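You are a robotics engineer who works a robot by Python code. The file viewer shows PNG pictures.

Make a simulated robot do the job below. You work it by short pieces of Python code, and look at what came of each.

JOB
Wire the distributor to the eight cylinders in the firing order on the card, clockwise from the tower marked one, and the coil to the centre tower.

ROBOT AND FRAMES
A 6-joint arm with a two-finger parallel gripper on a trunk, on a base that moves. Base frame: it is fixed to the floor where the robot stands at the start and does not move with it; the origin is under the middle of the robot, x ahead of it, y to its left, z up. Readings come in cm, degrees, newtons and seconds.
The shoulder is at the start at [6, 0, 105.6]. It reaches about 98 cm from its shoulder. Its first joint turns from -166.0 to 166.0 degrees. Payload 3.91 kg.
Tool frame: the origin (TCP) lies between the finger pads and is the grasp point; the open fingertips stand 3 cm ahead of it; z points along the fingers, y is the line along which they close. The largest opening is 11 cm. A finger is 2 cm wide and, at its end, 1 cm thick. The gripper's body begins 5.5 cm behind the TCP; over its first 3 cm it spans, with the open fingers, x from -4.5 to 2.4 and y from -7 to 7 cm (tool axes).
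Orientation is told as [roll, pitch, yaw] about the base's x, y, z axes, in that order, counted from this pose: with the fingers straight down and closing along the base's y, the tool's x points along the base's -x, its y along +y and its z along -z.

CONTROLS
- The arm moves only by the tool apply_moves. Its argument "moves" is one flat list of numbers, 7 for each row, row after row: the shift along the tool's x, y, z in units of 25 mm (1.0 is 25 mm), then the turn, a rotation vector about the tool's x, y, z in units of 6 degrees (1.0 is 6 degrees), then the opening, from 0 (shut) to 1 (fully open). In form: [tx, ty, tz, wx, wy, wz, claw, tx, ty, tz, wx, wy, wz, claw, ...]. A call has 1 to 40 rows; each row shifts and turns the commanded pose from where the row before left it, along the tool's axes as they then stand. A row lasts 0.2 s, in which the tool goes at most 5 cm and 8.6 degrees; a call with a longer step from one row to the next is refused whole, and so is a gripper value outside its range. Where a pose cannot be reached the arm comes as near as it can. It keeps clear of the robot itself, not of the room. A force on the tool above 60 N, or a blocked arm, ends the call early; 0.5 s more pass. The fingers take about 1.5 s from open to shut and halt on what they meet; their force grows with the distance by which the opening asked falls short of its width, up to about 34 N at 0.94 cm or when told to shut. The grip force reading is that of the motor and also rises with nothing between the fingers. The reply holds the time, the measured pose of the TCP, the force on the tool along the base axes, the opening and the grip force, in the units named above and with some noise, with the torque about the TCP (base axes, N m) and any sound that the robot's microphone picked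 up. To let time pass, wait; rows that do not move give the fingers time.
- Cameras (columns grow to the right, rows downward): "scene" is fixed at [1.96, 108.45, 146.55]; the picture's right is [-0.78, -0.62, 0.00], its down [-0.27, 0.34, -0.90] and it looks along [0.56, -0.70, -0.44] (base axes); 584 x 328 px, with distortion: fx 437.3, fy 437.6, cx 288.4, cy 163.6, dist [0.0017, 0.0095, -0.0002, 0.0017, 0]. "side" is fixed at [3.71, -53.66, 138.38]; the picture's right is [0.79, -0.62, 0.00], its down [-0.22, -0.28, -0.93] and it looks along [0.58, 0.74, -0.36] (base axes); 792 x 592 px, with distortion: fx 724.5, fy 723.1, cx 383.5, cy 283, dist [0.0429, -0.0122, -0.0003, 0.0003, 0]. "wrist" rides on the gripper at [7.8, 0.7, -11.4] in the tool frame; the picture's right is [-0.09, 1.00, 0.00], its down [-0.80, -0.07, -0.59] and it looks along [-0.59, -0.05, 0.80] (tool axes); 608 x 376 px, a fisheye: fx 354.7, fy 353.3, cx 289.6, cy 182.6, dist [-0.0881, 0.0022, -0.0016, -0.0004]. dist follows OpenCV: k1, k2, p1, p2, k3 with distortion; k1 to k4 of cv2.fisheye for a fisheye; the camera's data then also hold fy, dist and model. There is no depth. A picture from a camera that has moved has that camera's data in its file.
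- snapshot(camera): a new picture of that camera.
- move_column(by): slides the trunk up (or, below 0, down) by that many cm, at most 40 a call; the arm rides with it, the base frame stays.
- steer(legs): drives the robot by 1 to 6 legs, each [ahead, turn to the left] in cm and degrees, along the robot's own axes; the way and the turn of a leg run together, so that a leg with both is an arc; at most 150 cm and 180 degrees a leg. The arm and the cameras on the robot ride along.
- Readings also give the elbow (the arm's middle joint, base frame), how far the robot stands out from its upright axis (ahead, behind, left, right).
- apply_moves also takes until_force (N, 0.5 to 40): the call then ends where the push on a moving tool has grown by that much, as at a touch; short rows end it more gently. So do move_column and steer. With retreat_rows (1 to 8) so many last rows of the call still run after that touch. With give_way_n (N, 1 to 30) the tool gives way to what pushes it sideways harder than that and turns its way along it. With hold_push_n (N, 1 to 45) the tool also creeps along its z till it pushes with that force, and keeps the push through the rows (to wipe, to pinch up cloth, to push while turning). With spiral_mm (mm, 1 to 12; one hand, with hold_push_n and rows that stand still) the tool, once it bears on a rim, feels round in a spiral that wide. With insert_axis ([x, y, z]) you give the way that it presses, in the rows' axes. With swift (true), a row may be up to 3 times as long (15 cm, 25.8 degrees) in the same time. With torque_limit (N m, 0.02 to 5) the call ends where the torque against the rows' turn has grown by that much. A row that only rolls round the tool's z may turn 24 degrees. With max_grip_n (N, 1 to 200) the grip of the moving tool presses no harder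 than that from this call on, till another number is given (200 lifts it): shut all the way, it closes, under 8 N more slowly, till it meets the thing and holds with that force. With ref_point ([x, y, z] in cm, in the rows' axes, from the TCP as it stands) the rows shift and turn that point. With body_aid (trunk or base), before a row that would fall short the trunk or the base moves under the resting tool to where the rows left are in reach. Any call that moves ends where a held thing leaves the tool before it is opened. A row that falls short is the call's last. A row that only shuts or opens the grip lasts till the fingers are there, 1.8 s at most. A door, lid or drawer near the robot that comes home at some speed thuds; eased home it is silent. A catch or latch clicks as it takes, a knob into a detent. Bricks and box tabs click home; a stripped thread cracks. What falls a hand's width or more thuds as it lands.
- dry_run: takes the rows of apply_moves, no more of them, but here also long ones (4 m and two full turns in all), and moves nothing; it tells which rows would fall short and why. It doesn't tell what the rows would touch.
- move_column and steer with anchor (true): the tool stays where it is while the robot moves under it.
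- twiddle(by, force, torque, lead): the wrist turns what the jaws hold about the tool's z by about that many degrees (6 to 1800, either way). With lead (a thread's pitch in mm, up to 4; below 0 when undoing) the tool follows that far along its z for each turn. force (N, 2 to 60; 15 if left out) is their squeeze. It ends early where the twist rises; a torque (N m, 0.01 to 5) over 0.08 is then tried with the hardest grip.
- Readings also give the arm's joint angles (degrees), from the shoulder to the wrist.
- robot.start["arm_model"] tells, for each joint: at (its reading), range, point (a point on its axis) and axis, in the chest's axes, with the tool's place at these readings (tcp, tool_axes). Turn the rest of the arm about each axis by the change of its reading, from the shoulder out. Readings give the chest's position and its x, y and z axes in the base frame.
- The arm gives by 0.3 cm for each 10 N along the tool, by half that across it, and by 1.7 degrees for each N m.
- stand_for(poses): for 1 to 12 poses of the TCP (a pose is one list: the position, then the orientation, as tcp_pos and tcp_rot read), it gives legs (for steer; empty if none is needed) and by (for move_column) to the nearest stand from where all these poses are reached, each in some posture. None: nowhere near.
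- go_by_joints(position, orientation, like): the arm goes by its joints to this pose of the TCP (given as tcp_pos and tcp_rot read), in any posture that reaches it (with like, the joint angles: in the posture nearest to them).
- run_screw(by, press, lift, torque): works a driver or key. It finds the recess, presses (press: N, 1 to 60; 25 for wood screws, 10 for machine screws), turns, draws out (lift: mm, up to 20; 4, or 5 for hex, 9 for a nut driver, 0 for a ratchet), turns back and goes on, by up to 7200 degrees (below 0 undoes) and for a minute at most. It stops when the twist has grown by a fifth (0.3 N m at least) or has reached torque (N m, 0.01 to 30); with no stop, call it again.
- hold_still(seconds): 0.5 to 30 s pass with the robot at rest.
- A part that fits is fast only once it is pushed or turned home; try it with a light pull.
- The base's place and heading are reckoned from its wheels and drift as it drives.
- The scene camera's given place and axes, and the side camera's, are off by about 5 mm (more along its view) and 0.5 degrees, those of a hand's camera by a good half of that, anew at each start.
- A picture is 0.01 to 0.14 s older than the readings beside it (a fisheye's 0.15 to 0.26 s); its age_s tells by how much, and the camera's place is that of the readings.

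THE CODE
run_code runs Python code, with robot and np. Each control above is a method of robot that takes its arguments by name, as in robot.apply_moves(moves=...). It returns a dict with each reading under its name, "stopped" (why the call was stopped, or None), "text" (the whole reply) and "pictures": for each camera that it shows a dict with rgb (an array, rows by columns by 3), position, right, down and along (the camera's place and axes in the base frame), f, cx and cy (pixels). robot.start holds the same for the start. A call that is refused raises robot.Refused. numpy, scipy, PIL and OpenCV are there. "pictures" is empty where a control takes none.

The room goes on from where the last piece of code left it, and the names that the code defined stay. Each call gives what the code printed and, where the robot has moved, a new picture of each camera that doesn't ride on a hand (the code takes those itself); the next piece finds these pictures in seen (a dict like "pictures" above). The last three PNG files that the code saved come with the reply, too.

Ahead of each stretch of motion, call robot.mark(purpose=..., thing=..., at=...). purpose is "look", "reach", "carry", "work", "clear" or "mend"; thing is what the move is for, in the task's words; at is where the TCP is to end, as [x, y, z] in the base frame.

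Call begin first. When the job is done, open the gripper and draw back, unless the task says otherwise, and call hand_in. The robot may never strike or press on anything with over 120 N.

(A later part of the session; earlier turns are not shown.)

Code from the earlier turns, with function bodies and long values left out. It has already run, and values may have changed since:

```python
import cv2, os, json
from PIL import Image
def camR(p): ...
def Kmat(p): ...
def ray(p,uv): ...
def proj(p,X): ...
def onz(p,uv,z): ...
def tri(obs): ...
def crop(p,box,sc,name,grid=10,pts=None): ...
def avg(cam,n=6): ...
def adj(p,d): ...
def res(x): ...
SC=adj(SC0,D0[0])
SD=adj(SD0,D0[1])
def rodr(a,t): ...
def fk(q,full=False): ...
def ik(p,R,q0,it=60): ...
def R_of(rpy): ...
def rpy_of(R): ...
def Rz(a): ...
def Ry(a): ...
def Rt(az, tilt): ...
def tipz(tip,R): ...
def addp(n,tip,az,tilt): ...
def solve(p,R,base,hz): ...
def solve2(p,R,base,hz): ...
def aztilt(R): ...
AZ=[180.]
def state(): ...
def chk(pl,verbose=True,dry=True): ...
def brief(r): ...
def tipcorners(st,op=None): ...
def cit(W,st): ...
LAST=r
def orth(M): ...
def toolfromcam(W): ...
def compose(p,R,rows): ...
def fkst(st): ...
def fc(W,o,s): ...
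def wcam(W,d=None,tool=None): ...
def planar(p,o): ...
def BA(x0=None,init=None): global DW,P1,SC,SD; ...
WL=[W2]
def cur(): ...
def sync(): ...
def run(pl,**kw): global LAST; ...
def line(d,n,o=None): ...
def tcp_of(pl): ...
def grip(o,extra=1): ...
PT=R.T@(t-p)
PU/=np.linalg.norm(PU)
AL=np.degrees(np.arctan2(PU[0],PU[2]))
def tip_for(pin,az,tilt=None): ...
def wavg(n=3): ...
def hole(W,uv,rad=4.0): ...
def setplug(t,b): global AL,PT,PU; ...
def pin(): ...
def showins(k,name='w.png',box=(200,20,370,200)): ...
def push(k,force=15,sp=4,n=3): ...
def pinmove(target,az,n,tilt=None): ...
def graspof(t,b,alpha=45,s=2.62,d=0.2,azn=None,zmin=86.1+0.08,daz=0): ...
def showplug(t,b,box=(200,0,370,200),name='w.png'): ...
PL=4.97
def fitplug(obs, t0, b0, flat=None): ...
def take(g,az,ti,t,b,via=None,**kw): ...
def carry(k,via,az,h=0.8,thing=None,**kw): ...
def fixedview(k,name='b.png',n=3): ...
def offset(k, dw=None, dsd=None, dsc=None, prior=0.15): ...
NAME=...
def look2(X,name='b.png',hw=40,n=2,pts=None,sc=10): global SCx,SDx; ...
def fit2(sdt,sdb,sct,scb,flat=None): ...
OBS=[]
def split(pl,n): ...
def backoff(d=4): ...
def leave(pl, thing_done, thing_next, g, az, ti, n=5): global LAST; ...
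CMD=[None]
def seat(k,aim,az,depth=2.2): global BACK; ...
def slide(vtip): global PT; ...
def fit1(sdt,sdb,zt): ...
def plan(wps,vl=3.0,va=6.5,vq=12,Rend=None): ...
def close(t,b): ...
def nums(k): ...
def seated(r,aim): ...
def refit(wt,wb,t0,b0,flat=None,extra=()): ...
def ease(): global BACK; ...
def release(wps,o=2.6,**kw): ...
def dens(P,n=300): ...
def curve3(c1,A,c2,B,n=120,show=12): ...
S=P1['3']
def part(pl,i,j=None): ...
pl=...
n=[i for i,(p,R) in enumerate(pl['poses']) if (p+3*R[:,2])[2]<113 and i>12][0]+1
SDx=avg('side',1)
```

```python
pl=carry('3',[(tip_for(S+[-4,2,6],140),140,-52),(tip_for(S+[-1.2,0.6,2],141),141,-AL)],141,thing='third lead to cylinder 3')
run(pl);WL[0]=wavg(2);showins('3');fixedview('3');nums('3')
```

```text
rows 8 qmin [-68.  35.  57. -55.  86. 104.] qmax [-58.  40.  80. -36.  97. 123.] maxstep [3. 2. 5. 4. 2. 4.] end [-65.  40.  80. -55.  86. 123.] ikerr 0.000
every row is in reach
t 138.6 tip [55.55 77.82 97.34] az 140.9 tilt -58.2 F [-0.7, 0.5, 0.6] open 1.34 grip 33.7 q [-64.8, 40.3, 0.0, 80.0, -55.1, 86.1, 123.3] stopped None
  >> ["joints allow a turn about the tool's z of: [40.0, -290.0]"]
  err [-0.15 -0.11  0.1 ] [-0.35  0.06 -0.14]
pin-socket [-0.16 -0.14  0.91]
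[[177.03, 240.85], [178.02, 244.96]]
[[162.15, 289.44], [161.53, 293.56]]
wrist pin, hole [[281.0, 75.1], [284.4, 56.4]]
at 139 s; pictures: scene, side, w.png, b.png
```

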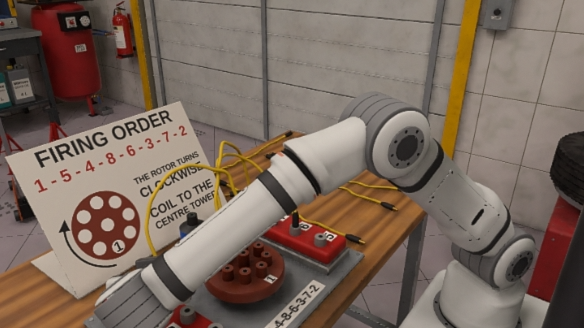

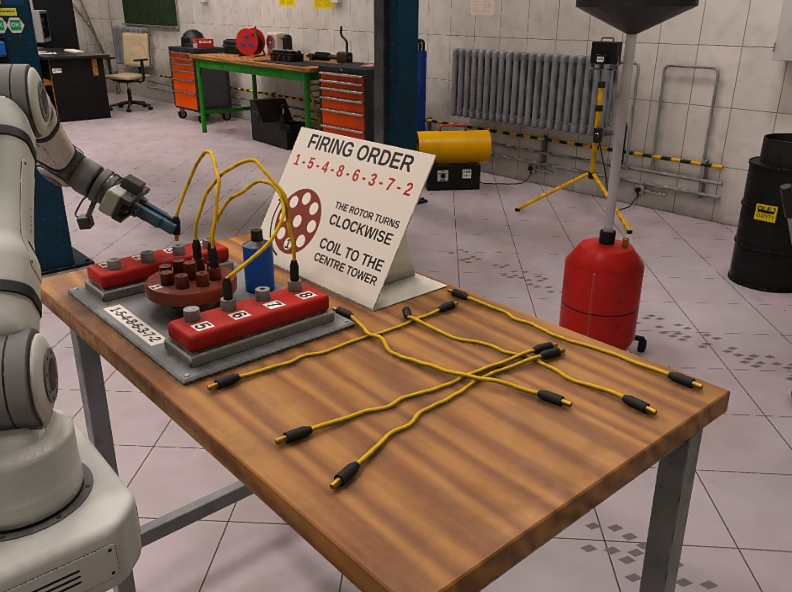

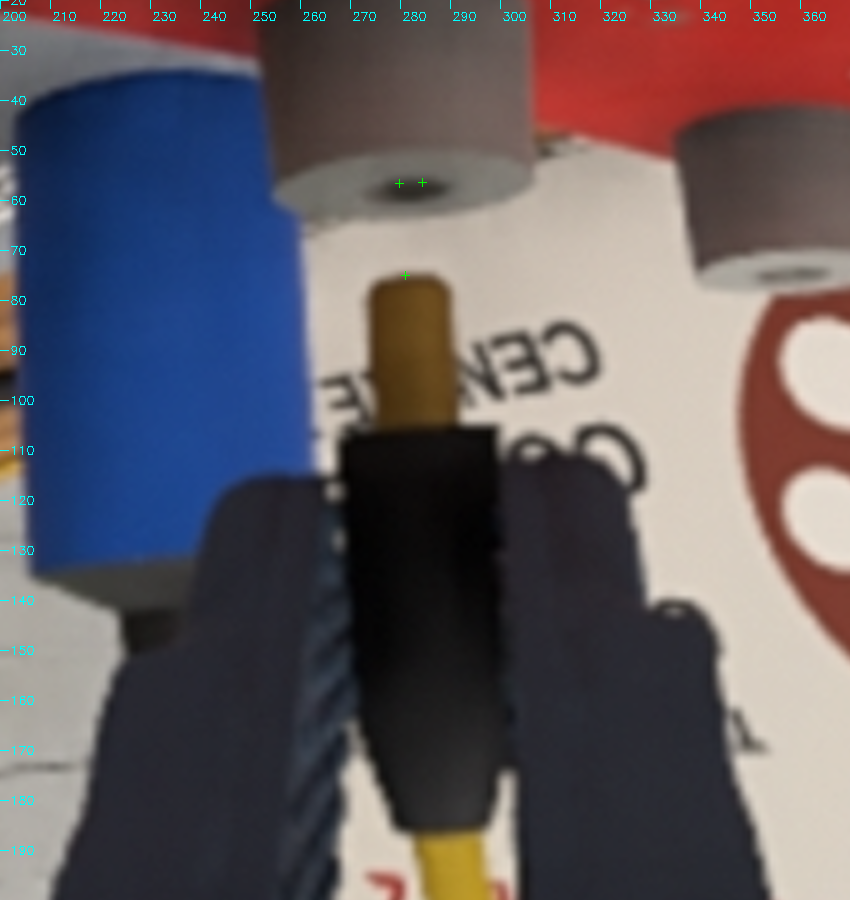

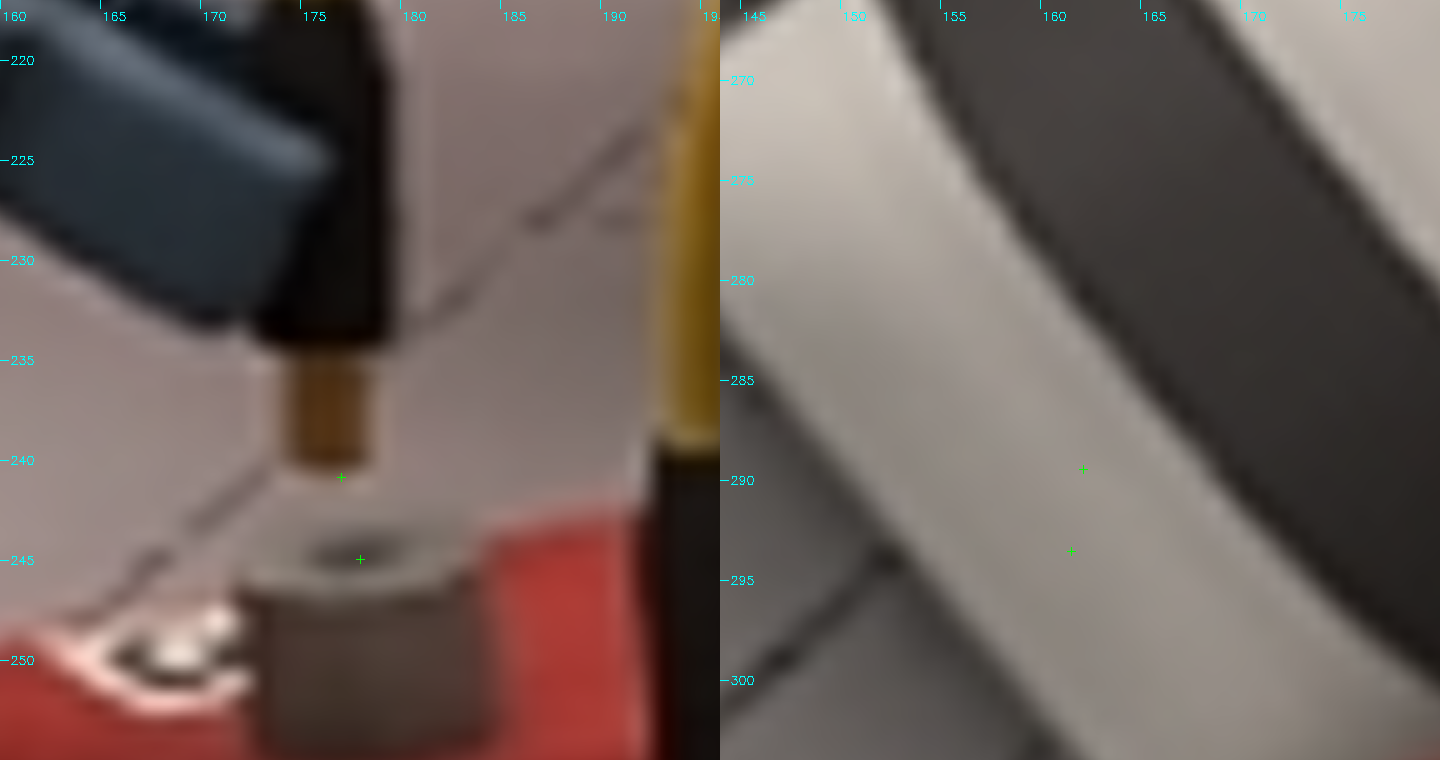

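```python
def realpha(a,s=2.9):
    gp=PT-s*PU;u=np.array([np.sin(np.radians(a)),0,np.cos(np.radians(a))]);setplug(gp+s*u,gp+(s-PL)*u)
def offs(k,w=None,sd=None,sc=None):
    # each: (pin column, hole column) as seen
    ds=[]
    for c,o in ((wcam(WL[0]),w),(SD,sd),(SC,sc)):
        if o is None: ds.append(None);continue
        a,h=proj(c,[pin(),P1[k]])[:,0];ds.append((o[0]-a)-(o[1]-h))
    print('d',ds);return offset(k,*ds)
realpha(62.3);slide(75.0)
aim=offs('3',w=(281.6,280.8),sd=(176.35,177.9))
pl=pinmove(aim+[0,0,0.45],141,3);pl['rows']=np.r_[pl['rows'],np.zeros((1,7))];run(pl);WL[0]=wavg(2);showins('3');fixedview('3');nums('3')
```

```text
alpha 62.29999999999999
slide -0.04
d [np.float64(4.472971694214266), np.float64(0.5690994458746275), None]
delta [0.16 0.11] true offset [-0.17  0.11]
t 139.4 tip [55.6  77.78 96.89] az 140.8 tilt -62.2 F [0.7, -0.6, -0.1] open 1.34 grip 34.2 q [-65.6, 41.6, 0.0, 80.7, -58.2, 87.6, 125.9] stopped None
  >> ["joints allow a turn about the tool's z of: [40.0, -290.0]"]
  err [ 0.05 -0.03  0.05] [ 0.22  0.01 -0.25]
pin-socket [-0.12 -0.14  0.49]
[[177.46, 242.85], [178.02, 244.96]]
[[162.28, 291.22], [161.53, 293.56]]
wrist pin, hole [[280.7, 75.0], [284.0, 64.3]]
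at 139 s; pictures: scene, side, w.png, b.png
```

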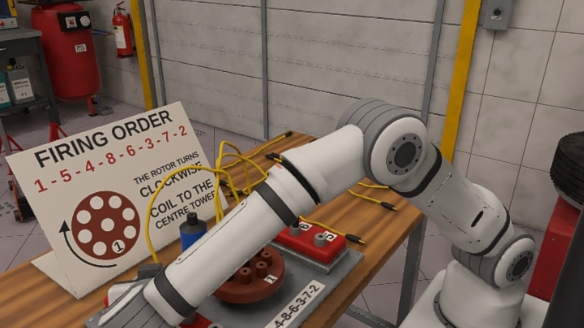

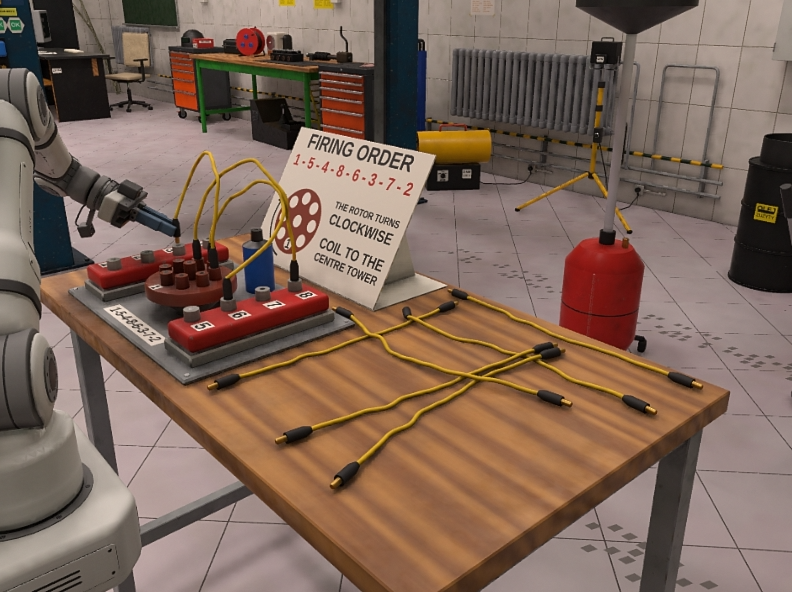

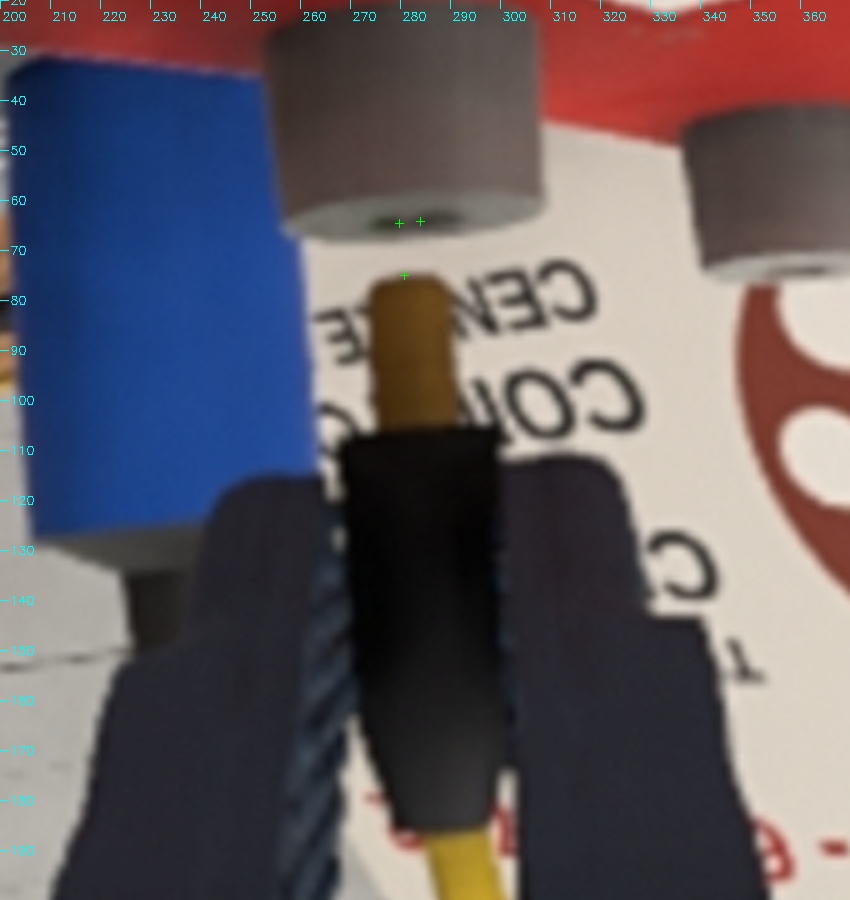

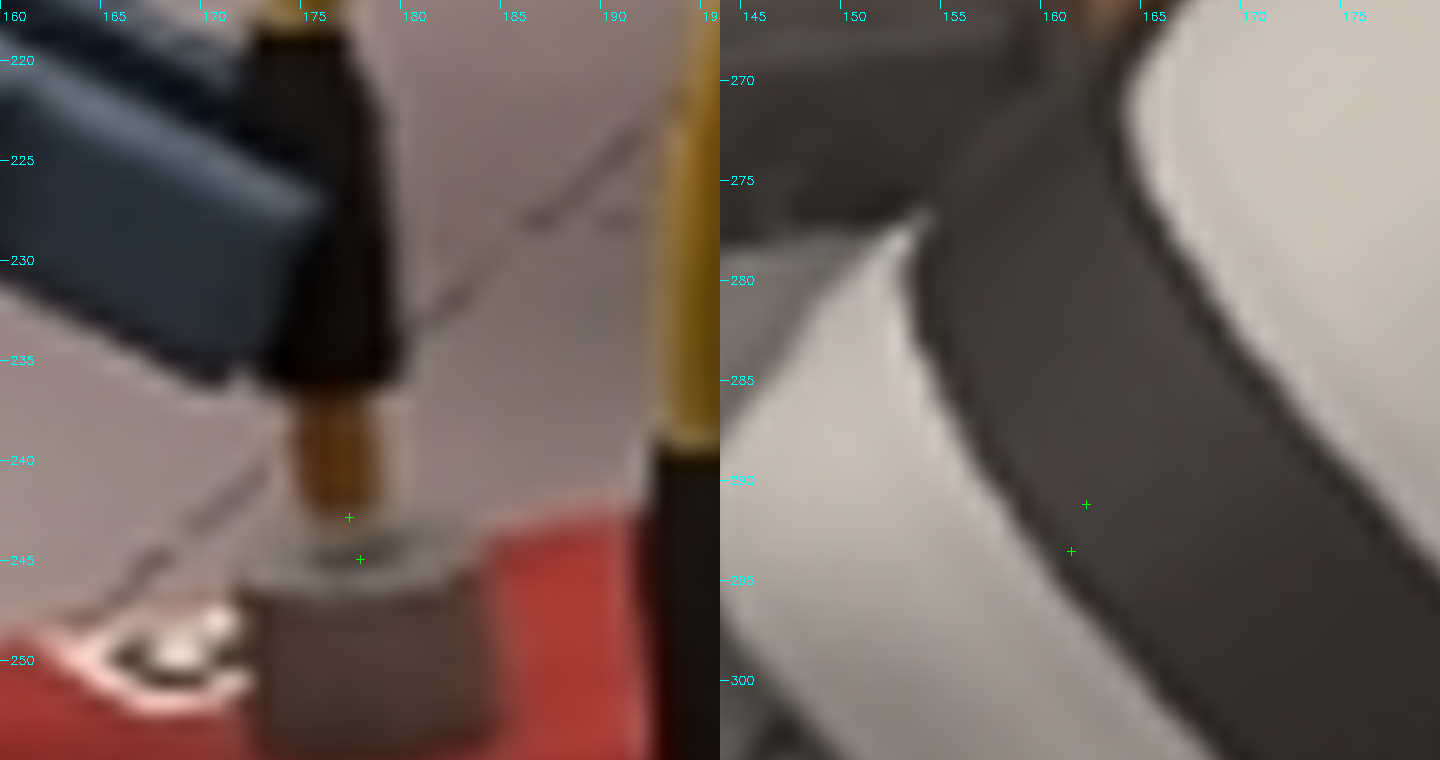

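```python
def seat(k,aim,az,depth=2.3,n0=3):
    global BACK
    robot.mark(purpose='work',thing='push the plug home in '+NAME[k],at=(cur()[0]+aim-[0,0,1.4]-pin()).tolist())
    pl=pinmove(aim+[0,0,0.25],az,n0);r=run(pl);print('  off',pin()-aim)
    pl=pinmove(aim-[0,0,depth],az,7);pl['rows']=np.r_[pl['rows'],np.zeros((1,7))];r=run(pl,until_force=30);print('pin-socket',pin()-aim)
    if r['stopped']: BACK=0;CMD[0]=cur()
    else: BACK=depth+(pin()-aim)[2]-0.1;CMD[0]=pl['poses'][-1]
    return r
aim=offs('3',w=(281.6,282.5),sd=(177.0,177.8))
r=seat('3',aim,141,n0=2);showins('3',name='a.png')
look2([71,43,87],hw=45,sc=9);crop(SDx,(140,130,340,320),6,'c.png',10);
```

```text
d [np.float64(2.338833285760529), np.float64(-0.24240617140247878), None]
delta [0.01 0.12] true offset [-0.11 -0.02]
t 140.1 tip [55.76 77.79 96.73] az 141.4 tilt -62.6 F [-0.1, -0.3, 1.0] open 1.34 grip 33.7 q [-65.6, 41.8, 0.0, 81.0, -58.8, 87.3, 126.0] stopped None
  >> ["joints allow a turn about the tool's z of: [40.0, -290.0]"]
  err [ 0.03 -0.02  0.07] [-0.17 -0.3   0.35]
  off [ 0.06 -0.02  0.33]
t 141.9 tip [55.71 77.74 94.96] az 140.7 tilt -63.3 F [-1.7, -0.4, 23.3] open 1.34 grip 33.7 q [-65.6, 43.7, 0.0, 81.0, -59.1, 87.0, 128.2] stopped None
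  >> ["joints allow a turn about the tool's z of: [40.0, -300.0]", 'heard: snap']
  err [-0.02 -0.05  0.82] [-0.29 -1.02 -0.26]
pin-socket [ 0.04 -0.08 -1.43]
pin-socket [ 0.03 -0.2  -1.43]
box origin 301.0 278.0 scale 9 second panel at 810
box origin 198.0 177.0 scale 9 second panel at 810
at 142 s; pictures: scene, side, a.png, b.png, c.png
```

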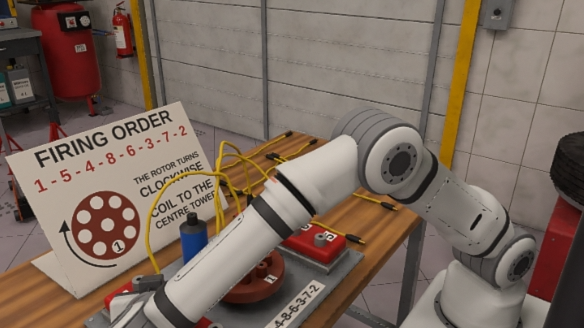

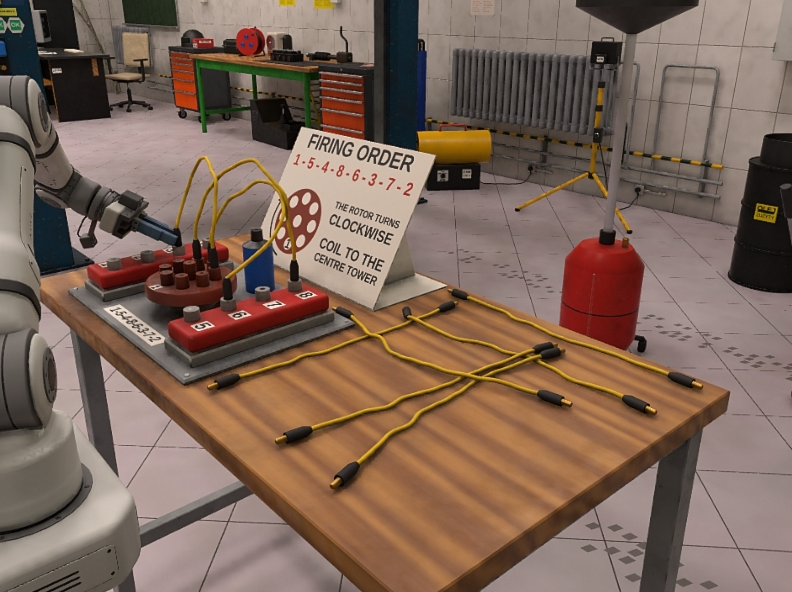

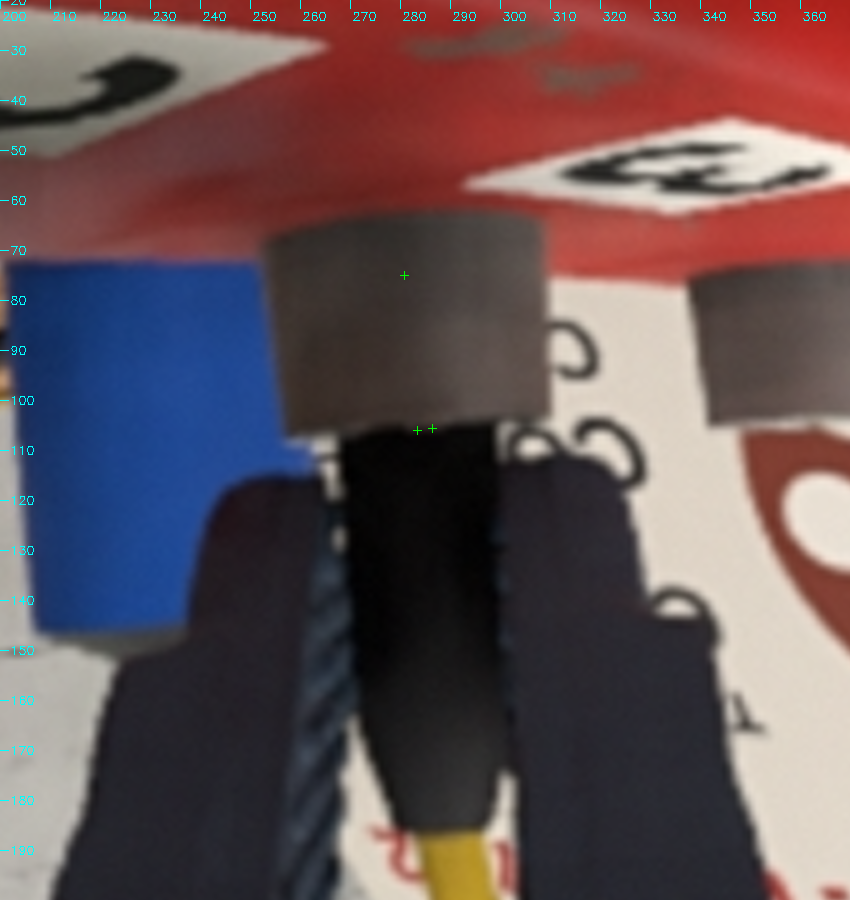

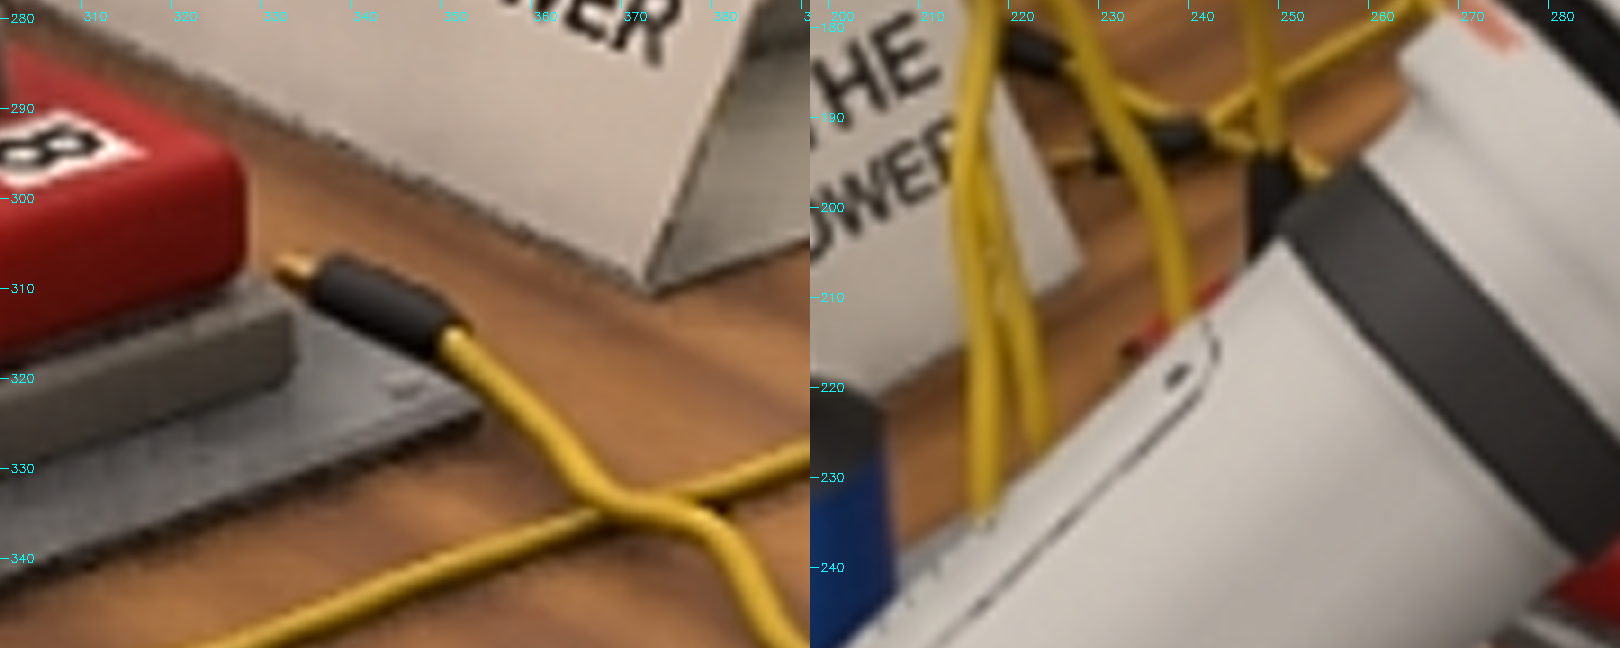

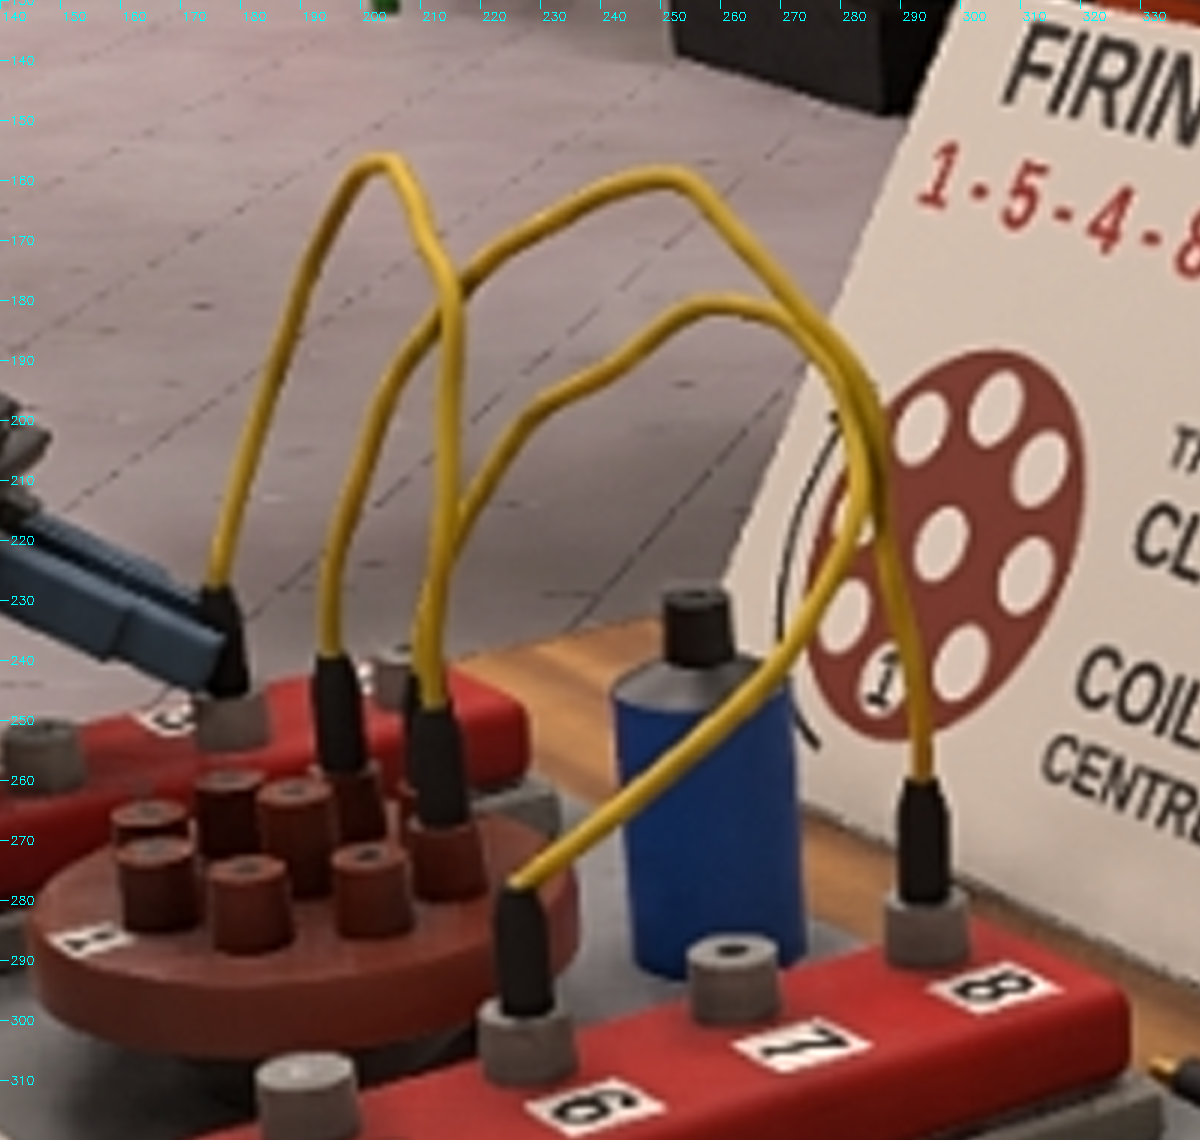

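```python
def topview(im,c,x0=34,x1=100,y0=-16,y1=52,z=86.6,sc=16,name='c.png'):
    xs=np.arange(x1,x0,-1/sc);ys=np.arange(y1,y0,-1/sc);X,Y=np.meshgrid(xs,ys,indexing='ij')
    cc=(np.c_[X.ravel(),Y.ravel(),np.full(X.size,z)]-c['position'])@camR(c).T
    x,y=cc[:,0]/cc[:,2],cc[:,1]/cc[:,2];r2=x*x+y*y;k1,k2,p1,p2,k3=c['dist'];f=1+k1*r2+k2*r2*r2
    u=c['f']*(x*f+2*p1*x*y+p2*(r2+2*x*x))+c['cx'];v=c['fy']*(y*f+p1*(r2+2*y*y)+2*p2*x*y)+c['cy']
    o=cv2.remap(im['rgb'],u.reshape(X.shape).astype('f4'),v.reshape(X.shape).astype('f4'),cv2.INTER_CUBIC)
    for a in range(int(x0/5+1)*5,x1,5): j=int((x1-a)*sc);cv2.line(o,(0,j),(10,j),(0,255,255));cv2.putText(o,str(a),(12,j+4),0,.45,(0,255,255))
    for a in range(int(y0/5)*5,y1,5): j=int((y1-a)*sc);cv2.line(o,(j,0),(j,10),(0,255,255));cv2.putText(o,str(a),(j+2,22),0,.45,(0,255,255))
    Image.fromarray(o).save(name)
topview(SDx,SD)
print('Y1l',onz(SD,(331.5,307.7),86.8),onz(SD,(349.5,315.5),86.85),'plate corner',onz(SD,(354.5,323.3),86.6),onz(SD,(335,312.5),86.6))
```

```text
Y1l [70.81 47.24 86.8 ] [71.27 42.3  86.85] plate corner [70.34 39.52 86.6 ] [70.33 45.44 86.6 ]
at 142 s; pictures: c.png
```

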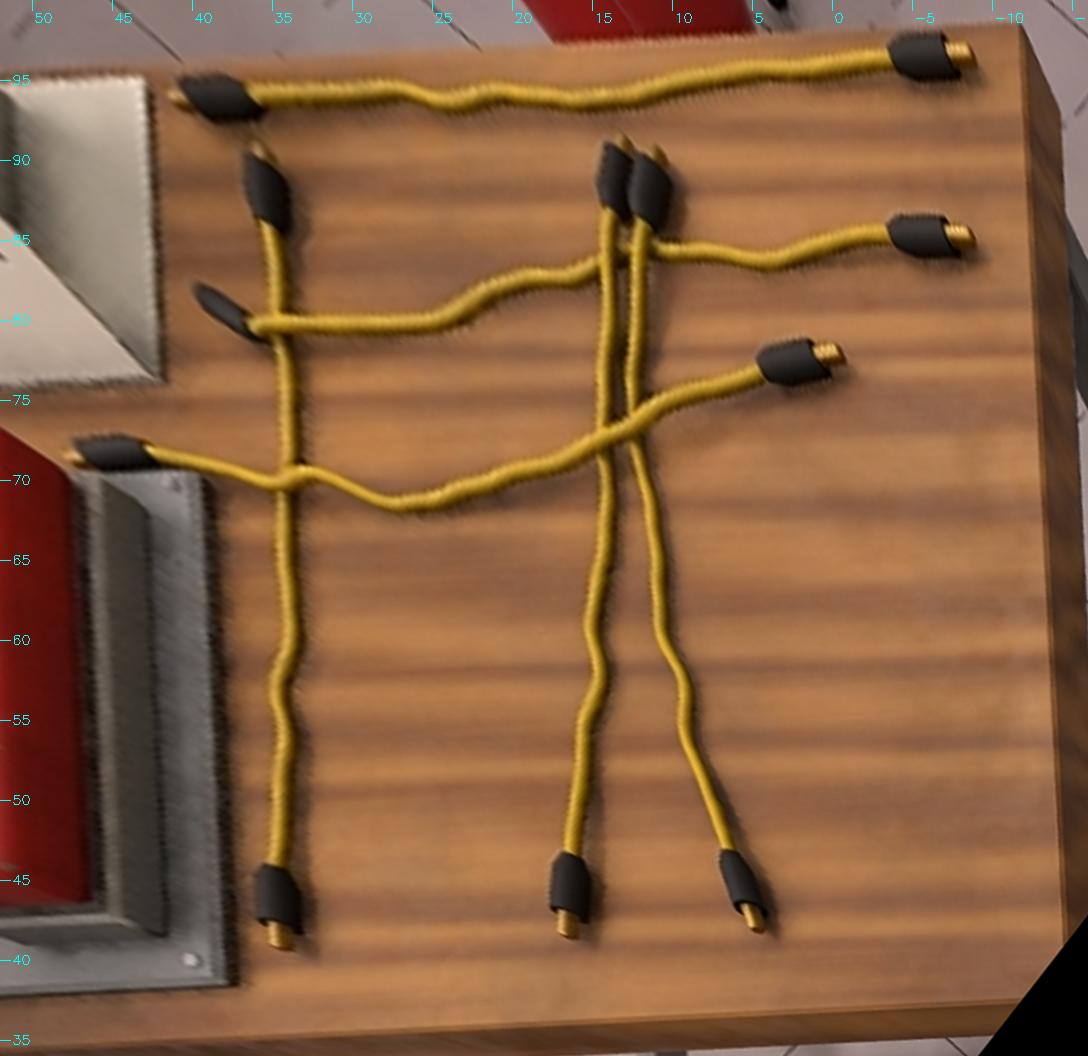

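```python
look2([77.4,2,86.8],hw=30,sc=13)
```

```text
box origin 524.0 373.0 scale 13 second panel at 780
box origin 287.0 131.0 scale 13 second panel at 780
at 142 s; pictures: b.png
```

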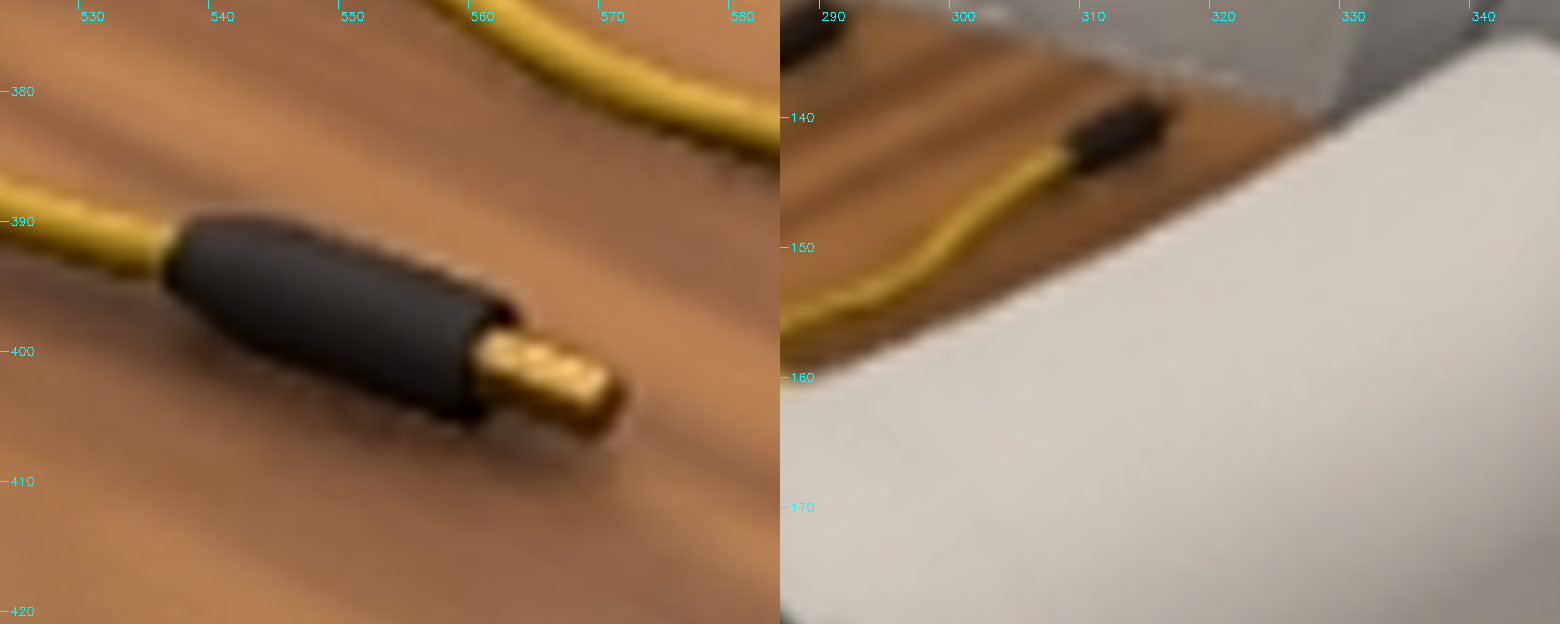

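```python
def fitflat(sdt,sdb,z=86.82):
    OBS[:]=[(SD,0,sdt,.8),(SD,PL,sdb,.7)]
    return fitplug(OBS,onz(SD,sdt,z),onz(SD,sdb,z),0.1)
t,b=fitflat((570.5,404),(537.3,392.8));g,az,ti=graspof(t,b,43,azn=280,zmin=86.18)
pl=release([backoff(4),((45,75,106),152,-45,3.0),((43,53,110),195,-22),((58,22,104),255,14),(g+[-0.2,0.8,3.5],az,ti)])
leave(pl,'third lead, seated in cylinder 3','fourth lead, plug for the centre tower',g,az,ti);showplug(t,b)
```

```text
tip [77.69 -0.7  86.79] back [76.43  4.1  86.84] res [ 0.2  0.2 -0.2 -0.2  0.  -0.   0.3]
grasp [77.03  1.83 86.9 ] az 284.7 tilt 46.4 pitch 0.6 depth -0.09
rows 39 qmin [-72. -22.  78. -62.  46. -86.] qmax [ 15.  44. 123.   4.  91. 128.] maxstep [ 6.  6.  5.  6.  5. 12.] end [ 15.  38.  89. -62.  46. -75.] ikerr 0.000
t 151.5 tip [76.65  2.5  90.08] az 284.4 tilt 46.1 F [0.5, 0.2, 0.4] open 3.04 grip 0.1 q [15.3, 38.1, 0.0, 89.8, -62.1, 46.0, -75.0] stopped None
  >> ["joints allow a turn about the tool's z of: [240.0, -90.0]"]
  err [-0.16 -0.13 -0.31] [ 0.29  0.12 -0.39]
proj [[282.0, 93.9], [287.8, 180.2]]
at 151 s; pictures: scene, side, w.png
```

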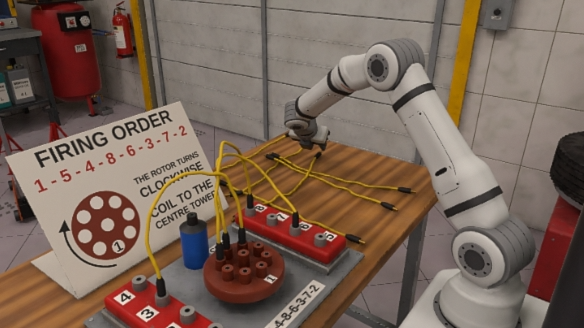

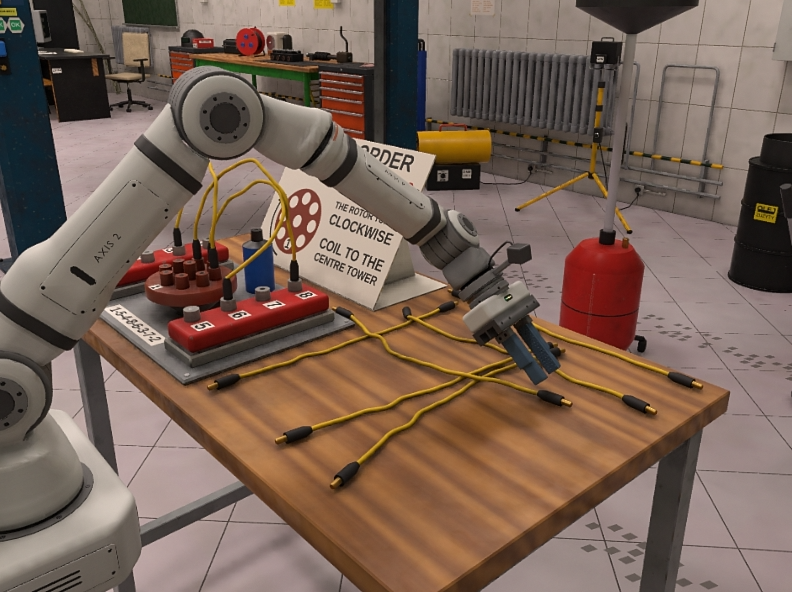

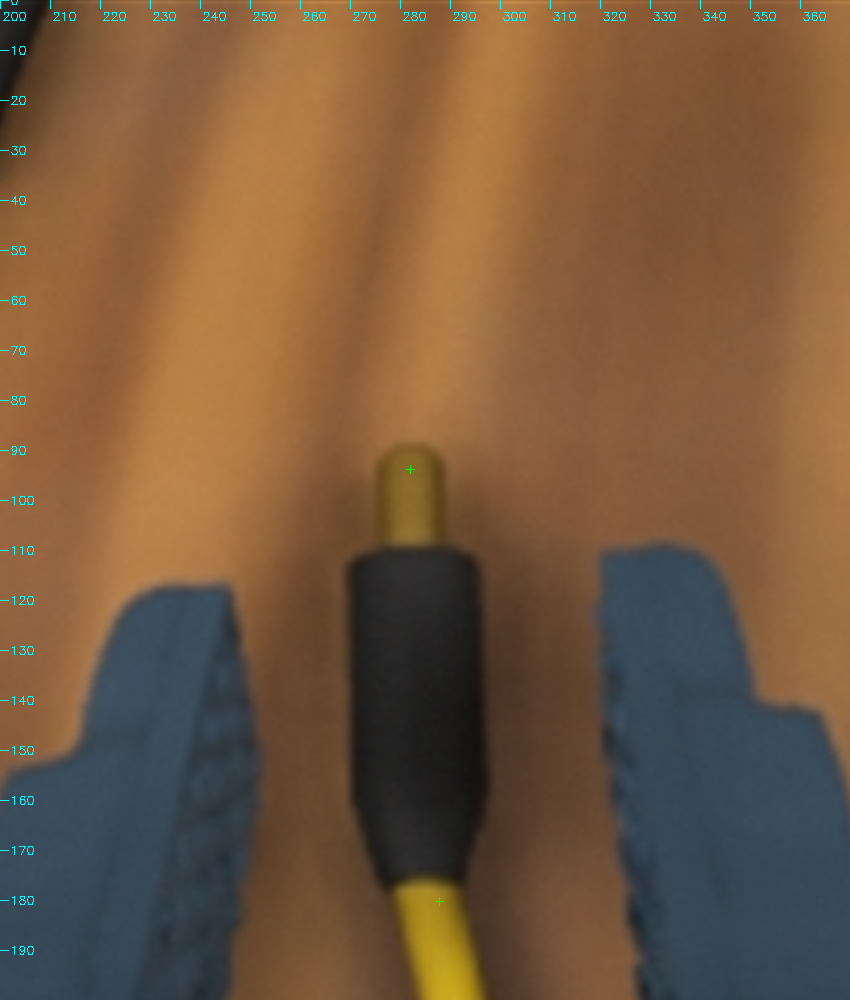

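```python
t,b=refit((282,89.2),(285.3,176.6),t,b,0.1)
g,az,ti=graspof(t,b,44,zmin=86.15,s=2.66)
tt_,bb_=take(g,az,ti,t,b,until_force=4);print(tt_,bb_);showplug(t,b,(200,30,370,220),'a.png')
if abs(tt_[1])<0.4 and not LAST['stopped']:
    ok=close(t,b);p,R=cur();showplug(p+R@PT,p+R@(PT-PL*PU),(200,30,370,220))
```

```text
tip [77.72 -0.92 86.92] back [76.6   3.92 86.83] off [-0.15  0.14 -0.01] res [ 0.1  0.6 -0.  -0.5  0.1 -0.2  0.2  0.1 -0.  -0.6  0.6 -0.1  0.5  1. ]
grasp [77.12  1.67 86.88] az 283.1 tilt 47.1 pitch -1.1 depth -0.01
t 153.3 tip [77.2   1.64 86.88] az 283.3 tilt 47.3 F [0.1, -0.2, 0.5] open 3.04 grip 0.1 q [15.6, 42.1, 0.0, 88.8, -66.0, 45.5, -69.9] stopped None
  >> ["joints allow a turn about the tool's z of: [240.0, -100.0]"]
  err [ 0.07 -0.03 -0.01] [-0.19  0.05  0.22]
[1.8  0.08 4.89] [-1.64  0.06  1.3 ]
proj [[283.4, 80.1], [289.4, 184.2]]
t 154.1 tip [77.17  1.57 86.85] az 283.3 tilt 47.3 F [0.4, -0.6, 0.7] open 1.3 grip 34.1 q [15.6, 42.1, 0.0, 88.8, -65.9, 45.6, -70.0] stopped None
  >> ['mean force: [-0.13, 0.06, -0.16]', "joints allow a turn about the tool's z of: [240.0, -100.0]"]
alpha 43.77431888380056
[1.78 0.02 4.83] [-1.65  0.02  1.24]
proj [[282.1, 80.9], [288.5, 185.4]]
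at 154 s; pictures: scene, side, a.png, w.png
```

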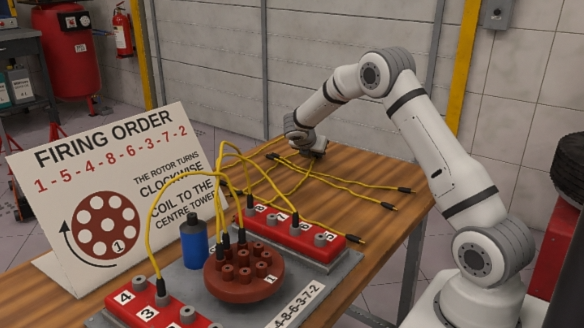

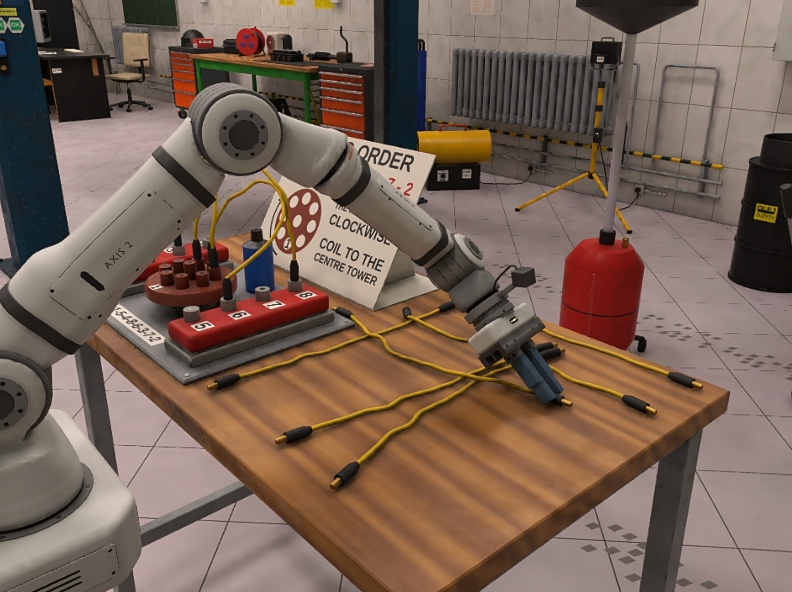

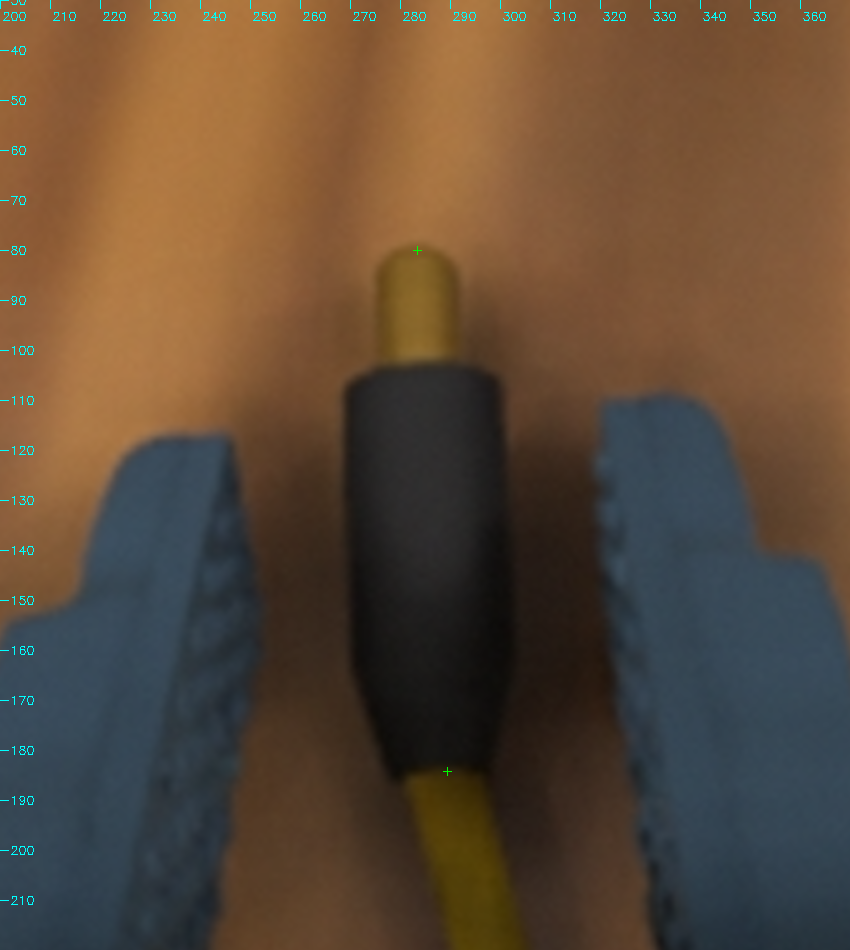

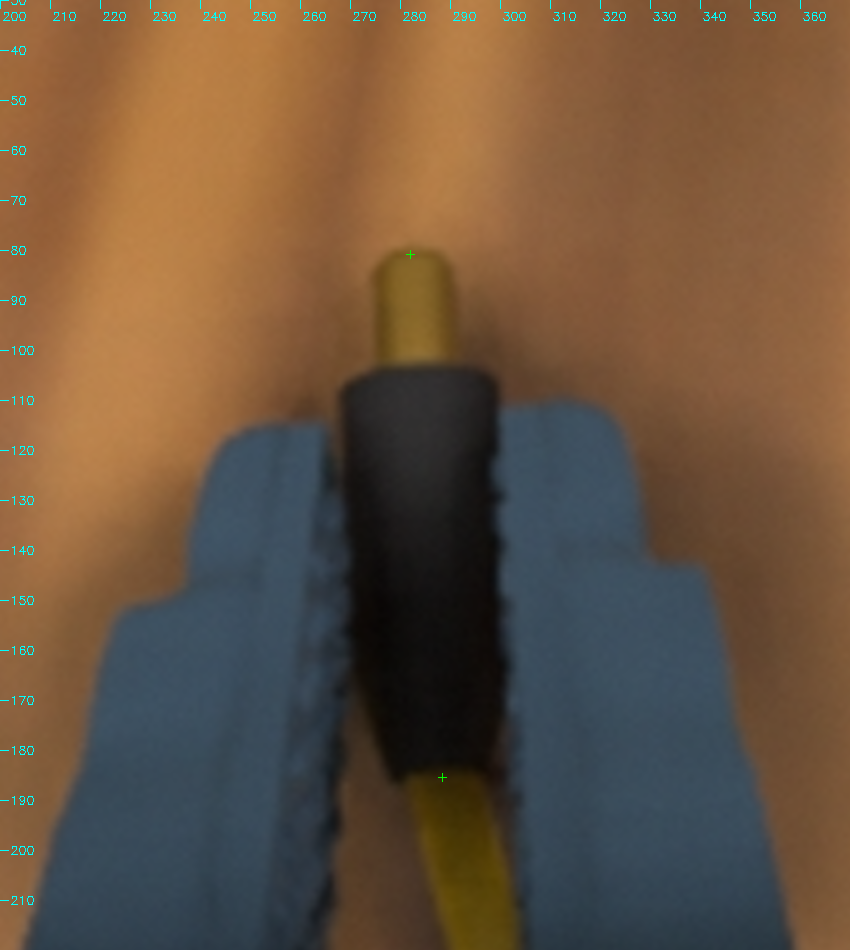

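```python
S=P1['Z'];tip0=state()[0]
pl=carry('Z',[(tip0+[-0.5,-0.5,6],282,43),((70,2,104),270,28),((57,10,112),245,8),((42,33,110),205,-8),((39,53,106),188,-26),(tip_for(S+[-4,-1,4],184),184,-40)],184,thing='fourth lead to the centre tower')
n=[i for i,(p,R) in enumerate(pl['poses']) if (p+3*R[:,2])[0]<55][0]+1
run(part(pl,0,n));SDx=avg('side',1);crop(SDx,(200,100,600,420),4,'c.png',20);
```

```text
rows 37 qmin [ -58.  -30.   77.  -66.   37. -101.] qmax [ 27.  42. 133.   4.  83. 100.] maxstep [ 8.  4.  5.  7.  5. 12.] end [-53.   0. 130. -64.  37. 100.] ikerr 0.000
would fall short: row 24, 25, 26, 27, 28, 29, 30, 31, 32 (row 24: the arm would meet the robot's body; short by 0.7 cm and 1.0 degrees; another posture of the arm reaches the last pose; with body_aid the robot looks for a place from which the rows are in reach)
t 157.6 tip [ 53.4   13.87 111.92] az 236.7 tilt 4.0 F [-0.3, -0.7, -0.6] open 1.3 grip 34.0 q [26.0, 3.3, 0.0, 94.7, -4.0, 82.8, -80.8] stopped None
  >> ["joints allow a turn about the tool's z of: [250.0, -90.0]"]
  err [0.02 0.21 0.03] [0.35 0.19 0.04]
at 158 s; pictures: scene, side, c.png
```

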